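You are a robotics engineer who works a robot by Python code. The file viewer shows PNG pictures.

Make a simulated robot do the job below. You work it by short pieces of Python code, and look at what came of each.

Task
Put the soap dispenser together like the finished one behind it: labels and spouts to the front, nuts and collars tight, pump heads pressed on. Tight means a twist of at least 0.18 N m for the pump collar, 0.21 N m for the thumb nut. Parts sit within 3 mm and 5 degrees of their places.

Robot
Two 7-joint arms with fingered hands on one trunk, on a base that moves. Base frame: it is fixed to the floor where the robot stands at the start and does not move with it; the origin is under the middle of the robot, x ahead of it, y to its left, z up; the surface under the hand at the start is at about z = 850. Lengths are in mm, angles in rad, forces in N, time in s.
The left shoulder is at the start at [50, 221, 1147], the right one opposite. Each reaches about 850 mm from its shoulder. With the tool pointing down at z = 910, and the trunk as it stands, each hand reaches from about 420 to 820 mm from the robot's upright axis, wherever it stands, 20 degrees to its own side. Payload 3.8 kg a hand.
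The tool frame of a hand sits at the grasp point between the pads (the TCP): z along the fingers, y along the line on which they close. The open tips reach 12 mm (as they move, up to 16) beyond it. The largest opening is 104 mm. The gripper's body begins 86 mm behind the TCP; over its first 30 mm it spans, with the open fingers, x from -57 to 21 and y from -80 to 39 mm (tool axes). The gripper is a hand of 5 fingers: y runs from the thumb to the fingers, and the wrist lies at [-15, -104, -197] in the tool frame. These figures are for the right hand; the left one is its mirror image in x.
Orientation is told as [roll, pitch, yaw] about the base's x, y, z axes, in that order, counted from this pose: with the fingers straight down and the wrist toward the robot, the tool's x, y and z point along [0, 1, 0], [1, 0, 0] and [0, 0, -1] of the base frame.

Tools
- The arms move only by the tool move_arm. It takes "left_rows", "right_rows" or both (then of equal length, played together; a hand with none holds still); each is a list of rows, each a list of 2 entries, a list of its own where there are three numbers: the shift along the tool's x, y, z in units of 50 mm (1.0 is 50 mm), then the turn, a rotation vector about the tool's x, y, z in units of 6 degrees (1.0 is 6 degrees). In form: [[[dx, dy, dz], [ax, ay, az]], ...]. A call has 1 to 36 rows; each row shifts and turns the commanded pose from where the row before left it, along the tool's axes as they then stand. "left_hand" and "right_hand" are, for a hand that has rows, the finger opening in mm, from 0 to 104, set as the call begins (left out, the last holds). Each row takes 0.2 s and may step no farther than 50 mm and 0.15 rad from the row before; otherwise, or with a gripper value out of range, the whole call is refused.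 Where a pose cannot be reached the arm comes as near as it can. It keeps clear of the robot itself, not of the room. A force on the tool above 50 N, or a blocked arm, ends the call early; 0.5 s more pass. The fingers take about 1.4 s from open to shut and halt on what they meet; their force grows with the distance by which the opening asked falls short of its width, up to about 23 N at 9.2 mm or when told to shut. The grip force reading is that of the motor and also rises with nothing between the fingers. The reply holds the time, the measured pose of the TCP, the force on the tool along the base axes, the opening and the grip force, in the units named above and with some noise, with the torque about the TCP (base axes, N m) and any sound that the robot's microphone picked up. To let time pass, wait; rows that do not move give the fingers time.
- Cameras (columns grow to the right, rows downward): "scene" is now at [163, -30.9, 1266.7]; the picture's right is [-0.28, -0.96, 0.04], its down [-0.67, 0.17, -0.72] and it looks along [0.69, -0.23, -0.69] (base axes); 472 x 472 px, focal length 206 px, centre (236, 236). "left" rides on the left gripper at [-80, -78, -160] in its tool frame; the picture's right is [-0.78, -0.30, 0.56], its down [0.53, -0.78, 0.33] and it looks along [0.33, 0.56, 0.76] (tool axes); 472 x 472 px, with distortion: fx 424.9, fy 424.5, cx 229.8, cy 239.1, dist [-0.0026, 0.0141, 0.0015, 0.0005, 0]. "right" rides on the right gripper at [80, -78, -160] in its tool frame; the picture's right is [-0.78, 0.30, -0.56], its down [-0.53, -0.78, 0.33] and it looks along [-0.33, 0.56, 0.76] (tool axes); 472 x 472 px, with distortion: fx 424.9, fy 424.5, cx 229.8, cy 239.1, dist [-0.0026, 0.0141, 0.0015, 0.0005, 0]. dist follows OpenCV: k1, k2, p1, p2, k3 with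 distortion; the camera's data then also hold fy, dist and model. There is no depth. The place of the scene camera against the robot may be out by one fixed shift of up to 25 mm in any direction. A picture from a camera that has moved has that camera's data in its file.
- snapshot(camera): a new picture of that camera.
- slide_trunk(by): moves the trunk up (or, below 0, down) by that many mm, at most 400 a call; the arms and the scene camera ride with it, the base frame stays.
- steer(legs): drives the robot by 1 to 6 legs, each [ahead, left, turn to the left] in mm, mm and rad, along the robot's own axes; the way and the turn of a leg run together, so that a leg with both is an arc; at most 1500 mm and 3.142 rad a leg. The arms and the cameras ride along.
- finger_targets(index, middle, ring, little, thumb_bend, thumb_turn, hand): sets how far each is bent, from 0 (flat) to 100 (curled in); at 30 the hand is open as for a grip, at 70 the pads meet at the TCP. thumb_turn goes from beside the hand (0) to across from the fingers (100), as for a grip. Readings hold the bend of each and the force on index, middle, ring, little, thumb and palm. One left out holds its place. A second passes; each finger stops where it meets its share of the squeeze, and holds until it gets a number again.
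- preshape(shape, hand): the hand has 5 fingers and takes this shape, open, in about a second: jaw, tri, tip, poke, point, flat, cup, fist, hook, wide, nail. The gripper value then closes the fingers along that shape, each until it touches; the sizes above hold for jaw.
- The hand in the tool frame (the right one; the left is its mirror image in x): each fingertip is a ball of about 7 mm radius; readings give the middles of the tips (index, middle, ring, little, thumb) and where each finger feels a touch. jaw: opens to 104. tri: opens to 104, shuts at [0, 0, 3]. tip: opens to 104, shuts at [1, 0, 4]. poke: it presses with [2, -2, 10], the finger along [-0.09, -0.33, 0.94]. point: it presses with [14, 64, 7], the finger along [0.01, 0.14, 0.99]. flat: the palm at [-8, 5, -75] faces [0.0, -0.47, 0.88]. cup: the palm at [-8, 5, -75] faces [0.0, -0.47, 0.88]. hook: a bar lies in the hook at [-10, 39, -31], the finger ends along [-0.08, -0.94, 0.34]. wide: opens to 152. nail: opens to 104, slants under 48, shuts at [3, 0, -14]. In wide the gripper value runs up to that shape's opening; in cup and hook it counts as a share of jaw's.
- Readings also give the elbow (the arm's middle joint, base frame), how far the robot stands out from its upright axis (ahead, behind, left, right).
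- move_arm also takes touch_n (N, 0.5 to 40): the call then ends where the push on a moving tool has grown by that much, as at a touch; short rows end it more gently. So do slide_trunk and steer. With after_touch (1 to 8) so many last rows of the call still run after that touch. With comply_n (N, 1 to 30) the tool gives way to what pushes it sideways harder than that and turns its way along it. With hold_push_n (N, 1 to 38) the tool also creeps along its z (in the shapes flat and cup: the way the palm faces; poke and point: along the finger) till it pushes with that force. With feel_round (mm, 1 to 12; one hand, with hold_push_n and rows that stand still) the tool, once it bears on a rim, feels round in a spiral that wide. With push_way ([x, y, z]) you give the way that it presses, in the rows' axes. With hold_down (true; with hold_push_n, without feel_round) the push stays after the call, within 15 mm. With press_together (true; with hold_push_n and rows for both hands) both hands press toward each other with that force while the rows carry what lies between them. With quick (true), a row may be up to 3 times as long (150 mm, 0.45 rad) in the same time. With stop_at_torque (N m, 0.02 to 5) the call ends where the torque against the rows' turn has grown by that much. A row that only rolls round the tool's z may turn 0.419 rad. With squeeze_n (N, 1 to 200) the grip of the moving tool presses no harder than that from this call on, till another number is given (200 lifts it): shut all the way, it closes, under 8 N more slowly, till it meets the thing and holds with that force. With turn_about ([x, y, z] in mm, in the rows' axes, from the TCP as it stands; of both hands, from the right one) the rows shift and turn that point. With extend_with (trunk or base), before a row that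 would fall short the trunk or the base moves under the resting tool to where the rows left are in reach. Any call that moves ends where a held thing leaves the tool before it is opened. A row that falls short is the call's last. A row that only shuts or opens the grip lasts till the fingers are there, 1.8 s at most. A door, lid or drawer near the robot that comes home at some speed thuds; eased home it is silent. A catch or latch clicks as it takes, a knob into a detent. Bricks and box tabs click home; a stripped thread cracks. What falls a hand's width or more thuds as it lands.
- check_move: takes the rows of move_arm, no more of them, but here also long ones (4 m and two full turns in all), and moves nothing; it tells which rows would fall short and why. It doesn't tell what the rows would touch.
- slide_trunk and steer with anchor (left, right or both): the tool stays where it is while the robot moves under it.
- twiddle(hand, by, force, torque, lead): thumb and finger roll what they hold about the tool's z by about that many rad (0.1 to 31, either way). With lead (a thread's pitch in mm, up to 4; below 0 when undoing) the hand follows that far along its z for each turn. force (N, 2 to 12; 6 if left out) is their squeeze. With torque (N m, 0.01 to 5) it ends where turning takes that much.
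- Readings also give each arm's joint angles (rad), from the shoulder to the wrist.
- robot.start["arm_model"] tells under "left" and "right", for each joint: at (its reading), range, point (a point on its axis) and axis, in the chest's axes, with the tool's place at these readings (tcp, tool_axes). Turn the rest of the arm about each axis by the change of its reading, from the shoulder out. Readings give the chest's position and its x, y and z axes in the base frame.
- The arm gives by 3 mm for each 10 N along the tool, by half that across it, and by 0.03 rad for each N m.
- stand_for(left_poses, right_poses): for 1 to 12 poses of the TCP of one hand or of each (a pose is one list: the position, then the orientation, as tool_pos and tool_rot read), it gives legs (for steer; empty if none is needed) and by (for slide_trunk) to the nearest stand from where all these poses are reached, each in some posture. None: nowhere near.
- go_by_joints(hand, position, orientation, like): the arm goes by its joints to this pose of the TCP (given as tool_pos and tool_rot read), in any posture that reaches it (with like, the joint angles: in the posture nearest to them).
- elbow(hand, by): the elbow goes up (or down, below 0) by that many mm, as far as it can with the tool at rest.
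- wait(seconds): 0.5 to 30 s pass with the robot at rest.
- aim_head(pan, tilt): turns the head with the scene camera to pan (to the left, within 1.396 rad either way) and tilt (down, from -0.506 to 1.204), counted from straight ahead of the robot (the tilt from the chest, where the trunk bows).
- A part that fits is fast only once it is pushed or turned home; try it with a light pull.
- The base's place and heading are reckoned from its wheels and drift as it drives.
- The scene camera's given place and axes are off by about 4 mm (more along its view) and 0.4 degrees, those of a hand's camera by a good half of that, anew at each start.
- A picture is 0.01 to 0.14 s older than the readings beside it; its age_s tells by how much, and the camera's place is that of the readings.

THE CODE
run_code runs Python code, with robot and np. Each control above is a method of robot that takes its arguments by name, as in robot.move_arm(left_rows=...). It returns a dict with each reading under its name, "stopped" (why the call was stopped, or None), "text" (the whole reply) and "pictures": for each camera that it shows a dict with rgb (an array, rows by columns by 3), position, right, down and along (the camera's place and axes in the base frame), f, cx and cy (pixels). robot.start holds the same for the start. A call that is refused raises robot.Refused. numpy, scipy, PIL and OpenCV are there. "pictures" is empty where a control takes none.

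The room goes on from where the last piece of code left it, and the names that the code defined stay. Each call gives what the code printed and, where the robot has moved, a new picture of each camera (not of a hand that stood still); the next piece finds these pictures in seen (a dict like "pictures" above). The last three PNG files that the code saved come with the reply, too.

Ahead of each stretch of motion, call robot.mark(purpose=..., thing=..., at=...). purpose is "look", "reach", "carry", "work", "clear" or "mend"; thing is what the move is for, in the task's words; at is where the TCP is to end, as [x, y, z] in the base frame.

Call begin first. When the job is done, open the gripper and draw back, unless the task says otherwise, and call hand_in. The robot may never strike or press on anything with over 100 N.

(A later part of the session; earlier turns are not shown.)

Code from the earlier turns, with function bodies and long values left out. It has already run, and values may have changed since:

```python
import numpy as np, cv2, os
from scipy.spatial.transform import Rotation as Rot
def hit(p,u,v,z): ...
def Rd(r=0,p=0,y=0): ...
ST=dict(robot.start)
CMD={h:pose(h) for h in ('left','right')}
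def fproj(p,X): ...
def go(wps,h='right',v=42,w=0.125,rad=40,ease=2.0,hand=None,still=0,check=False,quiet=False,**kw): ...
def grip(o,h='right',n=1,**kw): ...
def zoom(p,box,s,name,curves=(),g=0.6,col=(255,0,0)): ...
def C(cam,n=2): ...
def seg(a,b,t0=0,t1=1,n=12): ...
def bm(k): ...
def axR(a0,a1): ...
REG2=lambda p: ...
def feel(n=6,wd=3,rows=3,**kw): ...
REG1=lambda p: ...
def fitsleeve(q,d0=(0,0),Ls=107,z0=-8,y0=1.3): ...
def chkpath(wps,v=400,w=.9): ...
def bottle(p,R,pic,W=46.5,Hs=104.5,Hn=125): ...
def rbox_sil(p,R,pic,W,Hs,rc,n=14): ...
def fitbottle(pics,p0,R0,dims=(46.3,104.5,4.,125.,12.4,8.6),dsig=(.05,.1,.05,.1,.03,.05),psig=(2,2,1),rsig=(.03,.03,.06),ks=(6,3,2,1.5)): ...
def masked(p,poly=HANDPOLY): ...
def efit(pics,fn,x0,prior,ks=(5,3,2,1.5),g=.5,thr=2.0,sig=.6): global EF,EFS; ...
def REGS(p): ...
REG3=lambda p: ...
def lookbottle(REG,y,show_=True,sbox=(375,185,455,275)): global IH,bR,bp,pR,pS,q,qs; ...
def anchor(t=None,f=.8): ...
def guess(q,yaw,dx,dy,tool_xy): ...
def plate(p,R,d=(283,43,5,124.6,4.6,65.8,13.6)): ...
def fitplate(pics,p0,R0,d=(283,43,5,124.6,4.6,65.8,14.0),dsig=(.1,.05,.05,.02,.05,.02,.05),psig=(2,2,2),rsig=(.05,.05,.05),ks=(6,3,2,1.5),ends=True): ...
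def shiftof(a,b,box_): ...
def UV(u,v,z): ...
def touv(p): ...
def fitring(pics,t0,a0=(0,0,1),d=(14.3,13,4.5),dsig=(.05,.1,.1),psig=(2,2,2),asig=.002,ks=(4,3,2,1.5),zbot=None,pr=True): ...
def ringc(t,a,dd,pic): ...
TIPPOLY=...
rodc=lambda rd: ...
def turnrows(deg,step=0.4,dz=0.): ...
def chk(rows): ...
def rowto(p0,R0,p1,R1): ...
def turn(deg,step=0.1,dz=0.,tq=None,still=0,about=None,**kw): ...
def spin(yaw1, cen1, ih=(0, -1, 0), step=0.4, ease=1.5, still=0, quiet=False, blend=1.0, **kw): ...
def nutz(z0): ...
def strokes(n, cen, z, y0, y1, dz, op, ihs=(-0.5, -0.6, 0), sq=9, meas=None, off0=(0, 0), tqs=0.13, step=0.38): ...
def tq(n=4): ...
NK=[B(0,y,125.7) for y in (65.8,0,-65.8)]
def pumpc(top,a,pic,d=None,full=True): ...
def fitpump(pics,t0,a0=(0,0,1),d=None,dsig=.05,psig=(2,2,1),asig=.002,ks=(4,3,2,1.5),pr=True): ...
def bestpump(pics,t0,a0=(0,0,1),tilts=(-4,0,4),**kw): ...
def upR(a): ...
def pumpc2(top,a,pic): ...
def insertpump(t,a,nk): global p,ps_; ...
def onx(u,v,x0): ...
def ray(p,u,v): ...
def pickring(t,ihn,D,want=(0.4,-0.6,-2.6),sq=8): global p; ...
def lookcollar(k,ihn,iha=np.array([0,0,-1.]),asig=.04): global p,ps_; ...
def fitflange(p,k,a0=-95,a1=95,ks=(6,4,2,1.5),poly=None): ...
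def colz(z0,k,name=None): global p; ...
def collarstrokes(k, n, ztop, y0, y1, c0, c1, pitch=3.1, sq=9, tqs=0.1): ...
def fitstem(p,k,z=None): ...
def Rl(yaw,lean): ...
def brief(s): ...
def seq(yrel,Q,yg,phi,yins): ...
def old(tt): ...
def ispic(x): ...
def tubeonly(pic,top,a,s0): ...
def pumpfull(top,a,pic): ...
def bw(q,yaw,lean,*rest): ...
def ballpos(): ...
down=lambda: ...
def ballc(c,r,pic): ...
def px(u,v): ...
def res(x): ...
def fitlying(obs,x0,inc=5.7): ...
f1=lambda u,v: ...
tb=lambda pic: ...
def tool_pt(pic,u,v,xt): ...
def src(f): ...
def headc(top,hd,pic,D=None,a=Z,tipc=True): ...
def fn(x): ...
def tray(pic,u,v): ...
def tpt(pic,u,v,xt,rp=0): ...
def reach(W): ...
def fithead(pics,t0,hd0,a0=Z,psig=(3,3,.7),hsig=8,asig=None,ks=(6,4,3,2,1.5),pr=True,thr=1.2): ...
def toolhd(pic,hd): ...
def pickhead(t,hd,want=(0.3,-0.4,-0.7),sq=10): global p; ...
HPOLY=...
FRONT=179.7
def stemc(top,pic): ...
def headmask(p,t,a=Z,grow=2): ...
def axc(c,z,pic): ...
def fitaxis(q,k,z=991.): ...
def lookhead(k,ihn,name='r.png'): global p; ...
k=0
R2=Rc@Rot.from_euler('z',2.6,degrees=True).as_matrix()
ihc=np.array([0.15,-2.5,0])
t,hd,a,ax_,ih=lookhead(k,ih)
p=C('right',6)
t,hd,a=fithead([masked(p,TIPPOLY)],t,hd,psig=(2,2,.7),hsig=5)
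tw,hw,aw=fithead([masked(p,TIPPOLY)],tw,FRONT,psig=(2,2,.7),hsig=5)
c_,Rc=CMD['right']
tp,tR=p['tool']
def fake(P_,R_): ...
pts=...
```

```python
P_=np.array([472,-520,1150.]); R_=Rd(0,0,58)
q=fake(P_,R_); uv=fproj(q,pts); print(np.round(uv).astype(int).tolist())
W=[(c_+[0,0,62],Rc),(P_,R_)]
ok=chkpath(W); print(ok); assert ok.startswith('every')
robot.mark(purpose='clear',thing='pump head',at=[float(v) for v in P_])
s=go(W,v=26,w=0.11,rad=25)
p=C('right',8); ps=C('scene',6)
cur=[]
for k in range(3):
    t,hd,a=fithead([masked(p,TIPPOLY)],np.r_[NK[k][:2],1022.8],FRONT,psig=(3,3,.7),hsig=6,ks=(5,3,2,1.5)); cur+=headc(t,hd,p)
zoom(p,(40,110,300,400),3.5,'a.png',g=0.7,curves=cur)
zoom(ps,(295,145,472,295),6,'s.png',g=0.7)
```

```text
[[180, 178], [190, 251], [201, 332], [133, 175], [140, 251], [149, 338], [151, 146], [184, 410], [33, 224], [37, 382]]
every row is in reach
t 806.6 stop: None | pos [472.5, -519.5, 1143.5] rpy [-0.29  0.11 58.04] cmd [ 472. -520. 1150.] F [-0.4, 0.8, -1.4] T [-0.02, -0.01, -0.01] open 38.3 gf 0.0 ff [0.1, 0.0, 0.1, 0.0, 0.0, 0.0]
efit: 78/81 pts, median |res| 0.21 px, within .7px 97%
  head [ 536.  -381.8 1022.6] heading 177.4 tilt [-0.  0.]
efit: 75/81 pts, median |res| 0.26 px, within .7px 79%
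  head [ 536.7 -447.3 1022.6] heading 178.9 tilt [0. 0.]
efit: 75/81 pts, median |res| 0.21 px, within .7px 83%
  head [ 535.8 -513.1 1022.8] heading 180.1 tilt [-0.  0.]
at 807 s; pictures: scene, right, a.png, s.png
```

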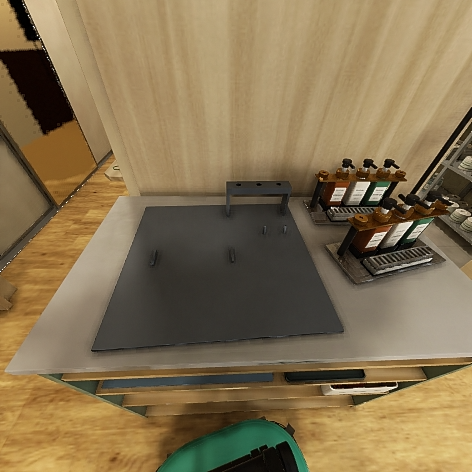

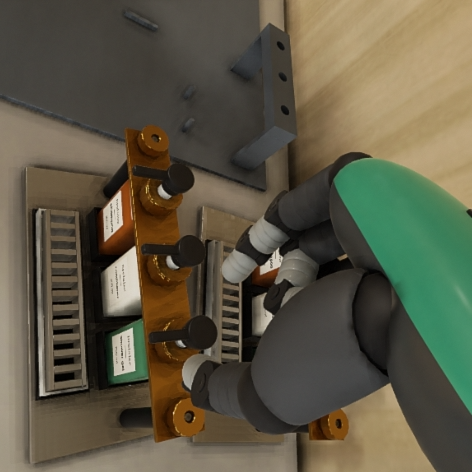

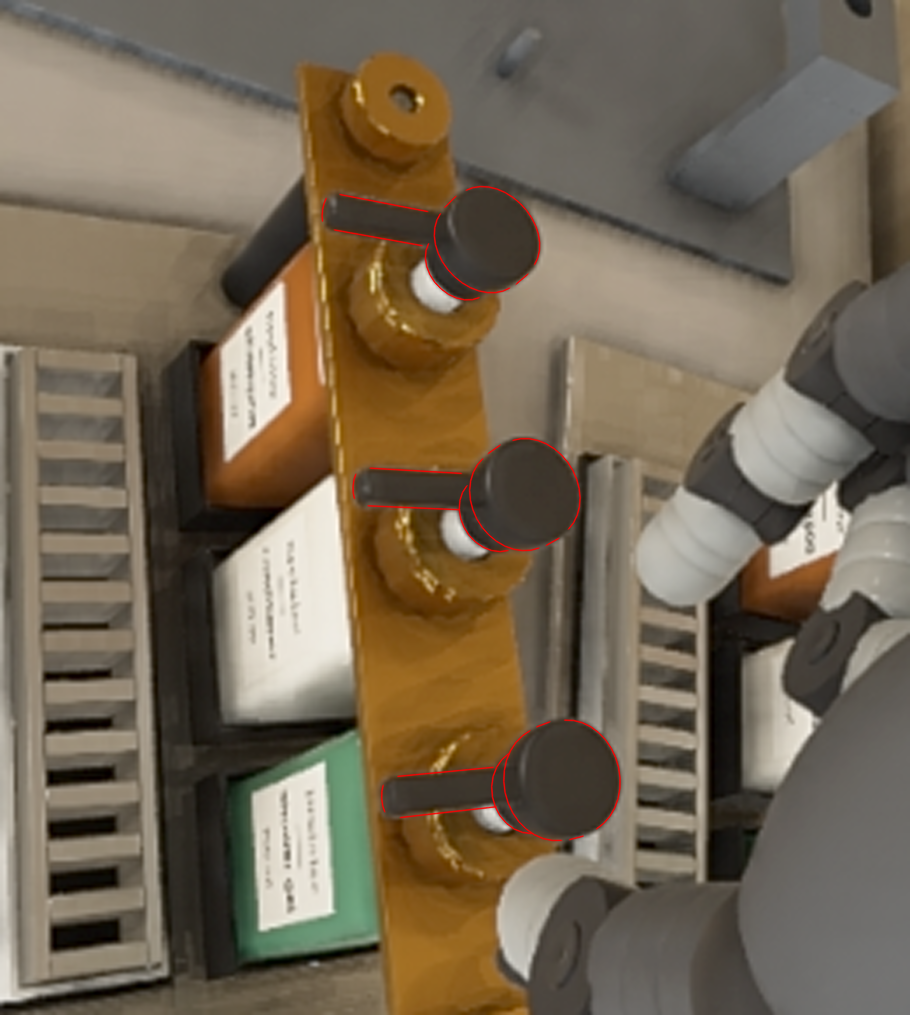

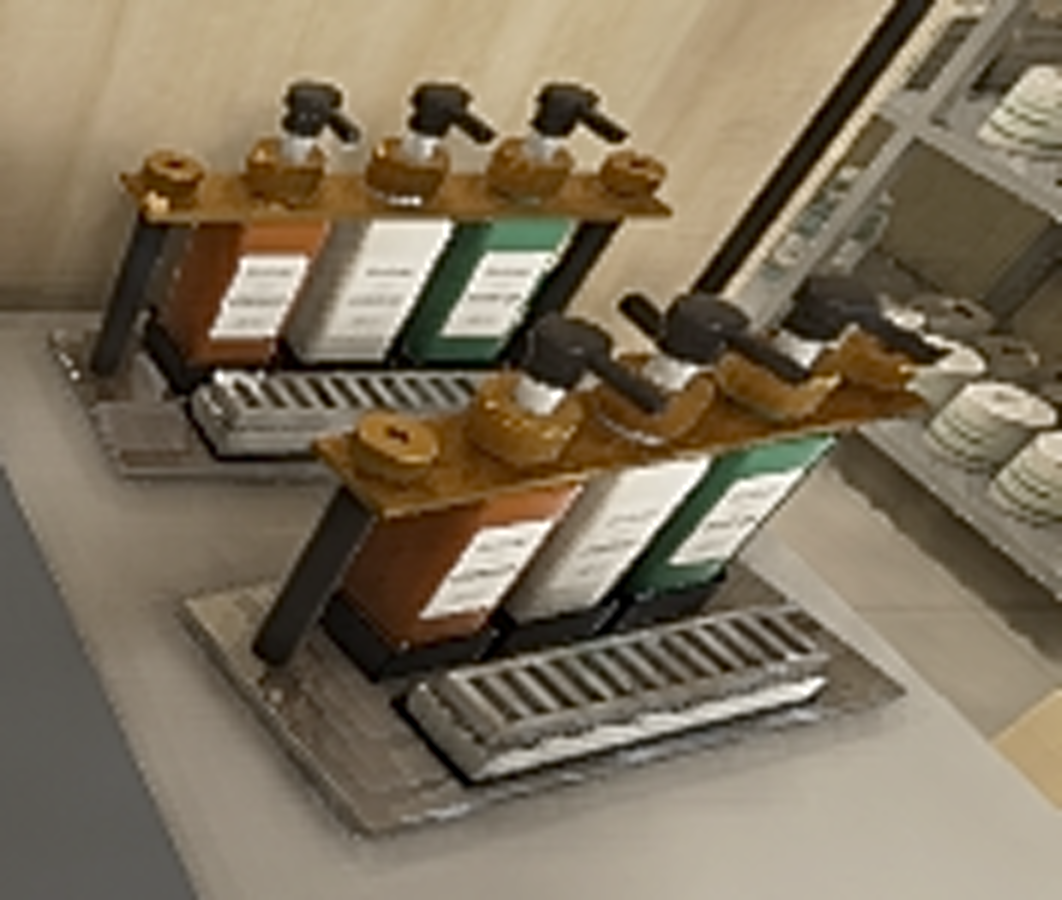

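```python
zoom(p,(85,170,175,400),4.5,'a.png',g=0.8)
def fitline(pic,A,Bp,ks=(4,3,2,1.5),name=''):
    A=np.array(A,float);Bp=np.array(Bp,float)
    def fn(x): return [(0,seg(A+[x[0],0,0],Bp+[x[1],0,0],0.05,0.95,30))]
    x=efit([pic],fn,np.zeros(2),lambda x:x/5,ks=ks); a=A+[x[0],0,0]; b=Bp+[x[1],0,0]
    print(name,a.round(1),b.round(1),'front normal %.1f'%((np.degrees(np.arctan2(b[1]-a[1],b[0]-a[0]))-90)%360)); return seg(a,b)
f=lambda u,v,z: hit(p,u,v,z)
c1_=fitline(p,f(25.5,170,858),f(29,450,858),name='base front edge')
c2_=fitline(p,f(126,132,969),f(155,438,969),name='plate front edge')
zoom(p,(0,110,300,472),2.7,'b.png',g=0.8,curves=[c1_,c2_])
```

```text
efit: 24/30 pts, median |res| 0.18 px, within .7px 96%
base front edge [ 447.5 -306.9  858. ] [ 446.4 -581.4  858. ] front normal 179.8
efit: 29/30 pts, median |res| 0.41 px, within .7px 76%
plate front edge [ 515.6 -311.8  969. ] [ 510.7 -584.   969. ] front normal 179.0
at 807 s; pictures: a.png, b.png
```

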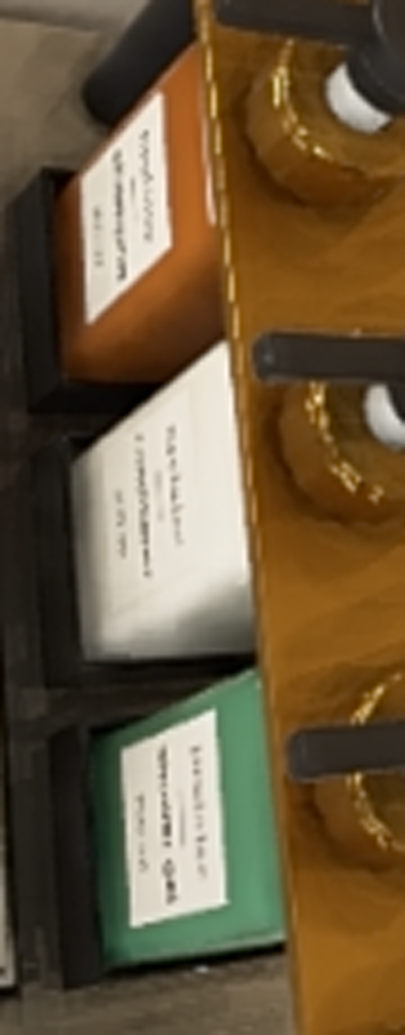

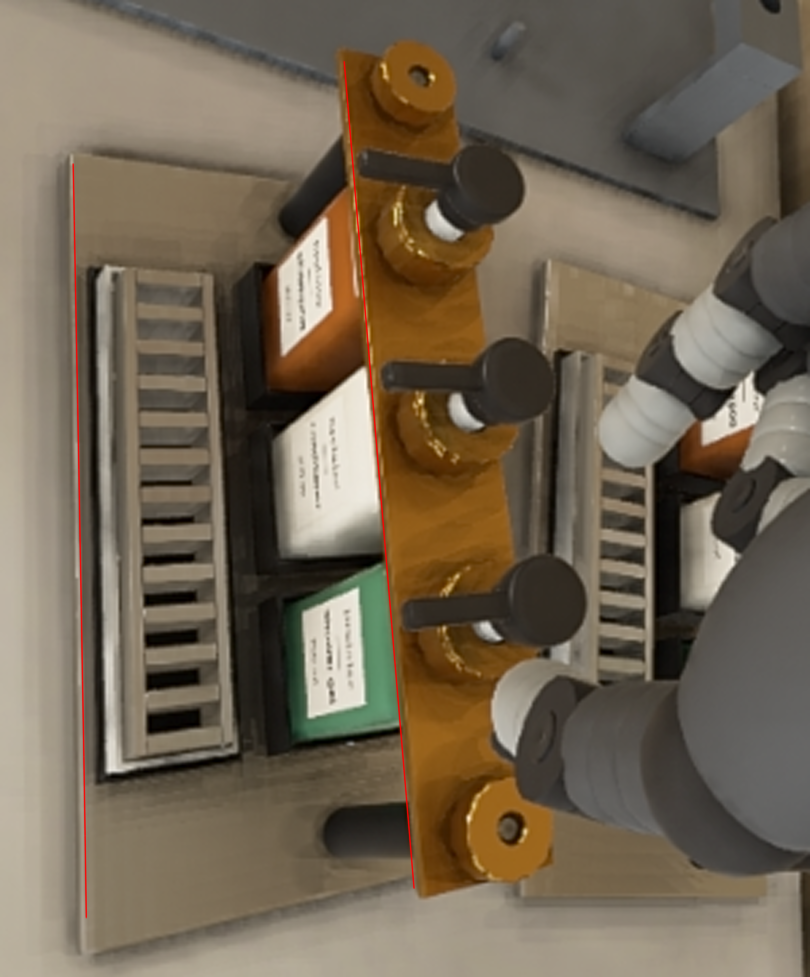

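```python
g_=lambda u,v,z: hit(p,85+u/4.5-.5,170+v/4.5-.5,z)
for nm,A,Bp,z in (('amber top',(163,93),(171,245),940),('amber bottom',(82,180),(86,323),890),('green top',(215,710),(227,903),940),('green bottom',(122,742),(131,927),890),('white text',(137,435),(148,578),915)):
    a,b=g_(*A,z),g_(*Bp,z)
    if 'white' in nm: print(nm,'%.1f'%((np.degrees(np.arctan2(b[1]-a[1],b[0]-a[0]))-90)%360))
    else: fitline(p,a,b,ks=(2,1.5,1.25),name=nm)
for k in range(3):
    q=masked(p,TIPPOLY); ax_=fitaxis(q,k)
print(ST['left_tool_pos'],ST['right_tool_pos'],ST['right_opening'])
zoom(ps,(60,150,472,380),2.4,'s.png',g=0.8)
```

```text
efit: 30/30 pts, median |res| 0.17 px, within .7px 100%
amber top [ 515.8 -359.9  940. ] [ 514.8 -395.7  940. ] front normal 178.5
efit: 30/30 pts, median |res| 0.16 px, within .7px 100%
amber bottom [ 514.9 -359.9  890. ] [ 513.8 -396.   890. ] front normal 178.3
efit: 30/30 pts, median |res| 0.17 px, within .7px 100%
green top [ 515.  -494.2  940. ] [ 513.6 -530.9  940. ] front normal 177.9
efit: 30/30 pts, median |res| 0.19 px, within .7px 100%
green bottom [ 513.8 -492.5  890. ] [ 513.1 -531.1  890. ] front normal 179.0
white text 179.5
  axis [ 536.3 -381.7  991. ] score 36
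  axis [ 536.2 -447.9  990.9] score 34
  axis [ 534.9 -512.9  991. ] score 22
[486.5, 470.9, 1097.4] [472.5, -519.5, 1143.5] 38.3
at 807 s; pictures: s.png
```

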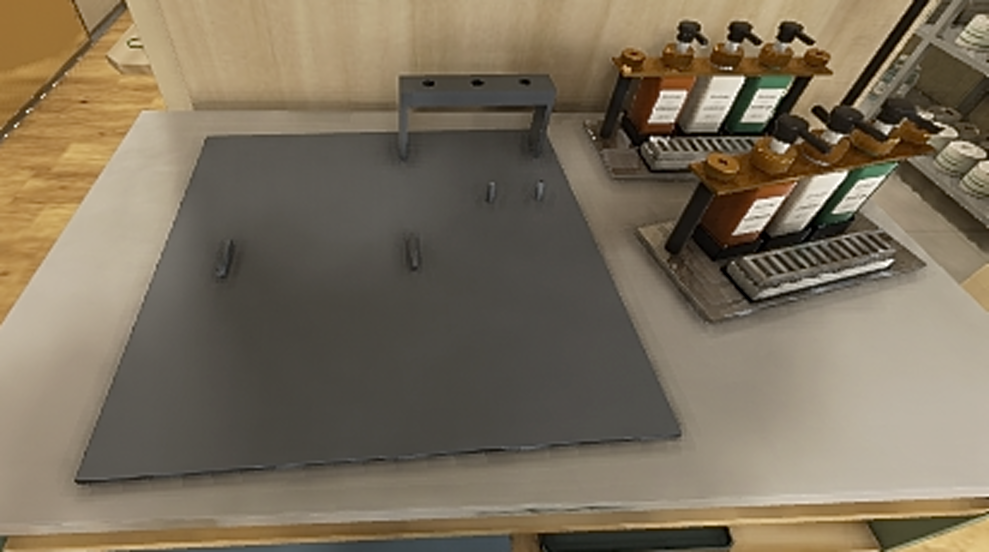

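Request:
hand_in()

```text
Handed in.
```

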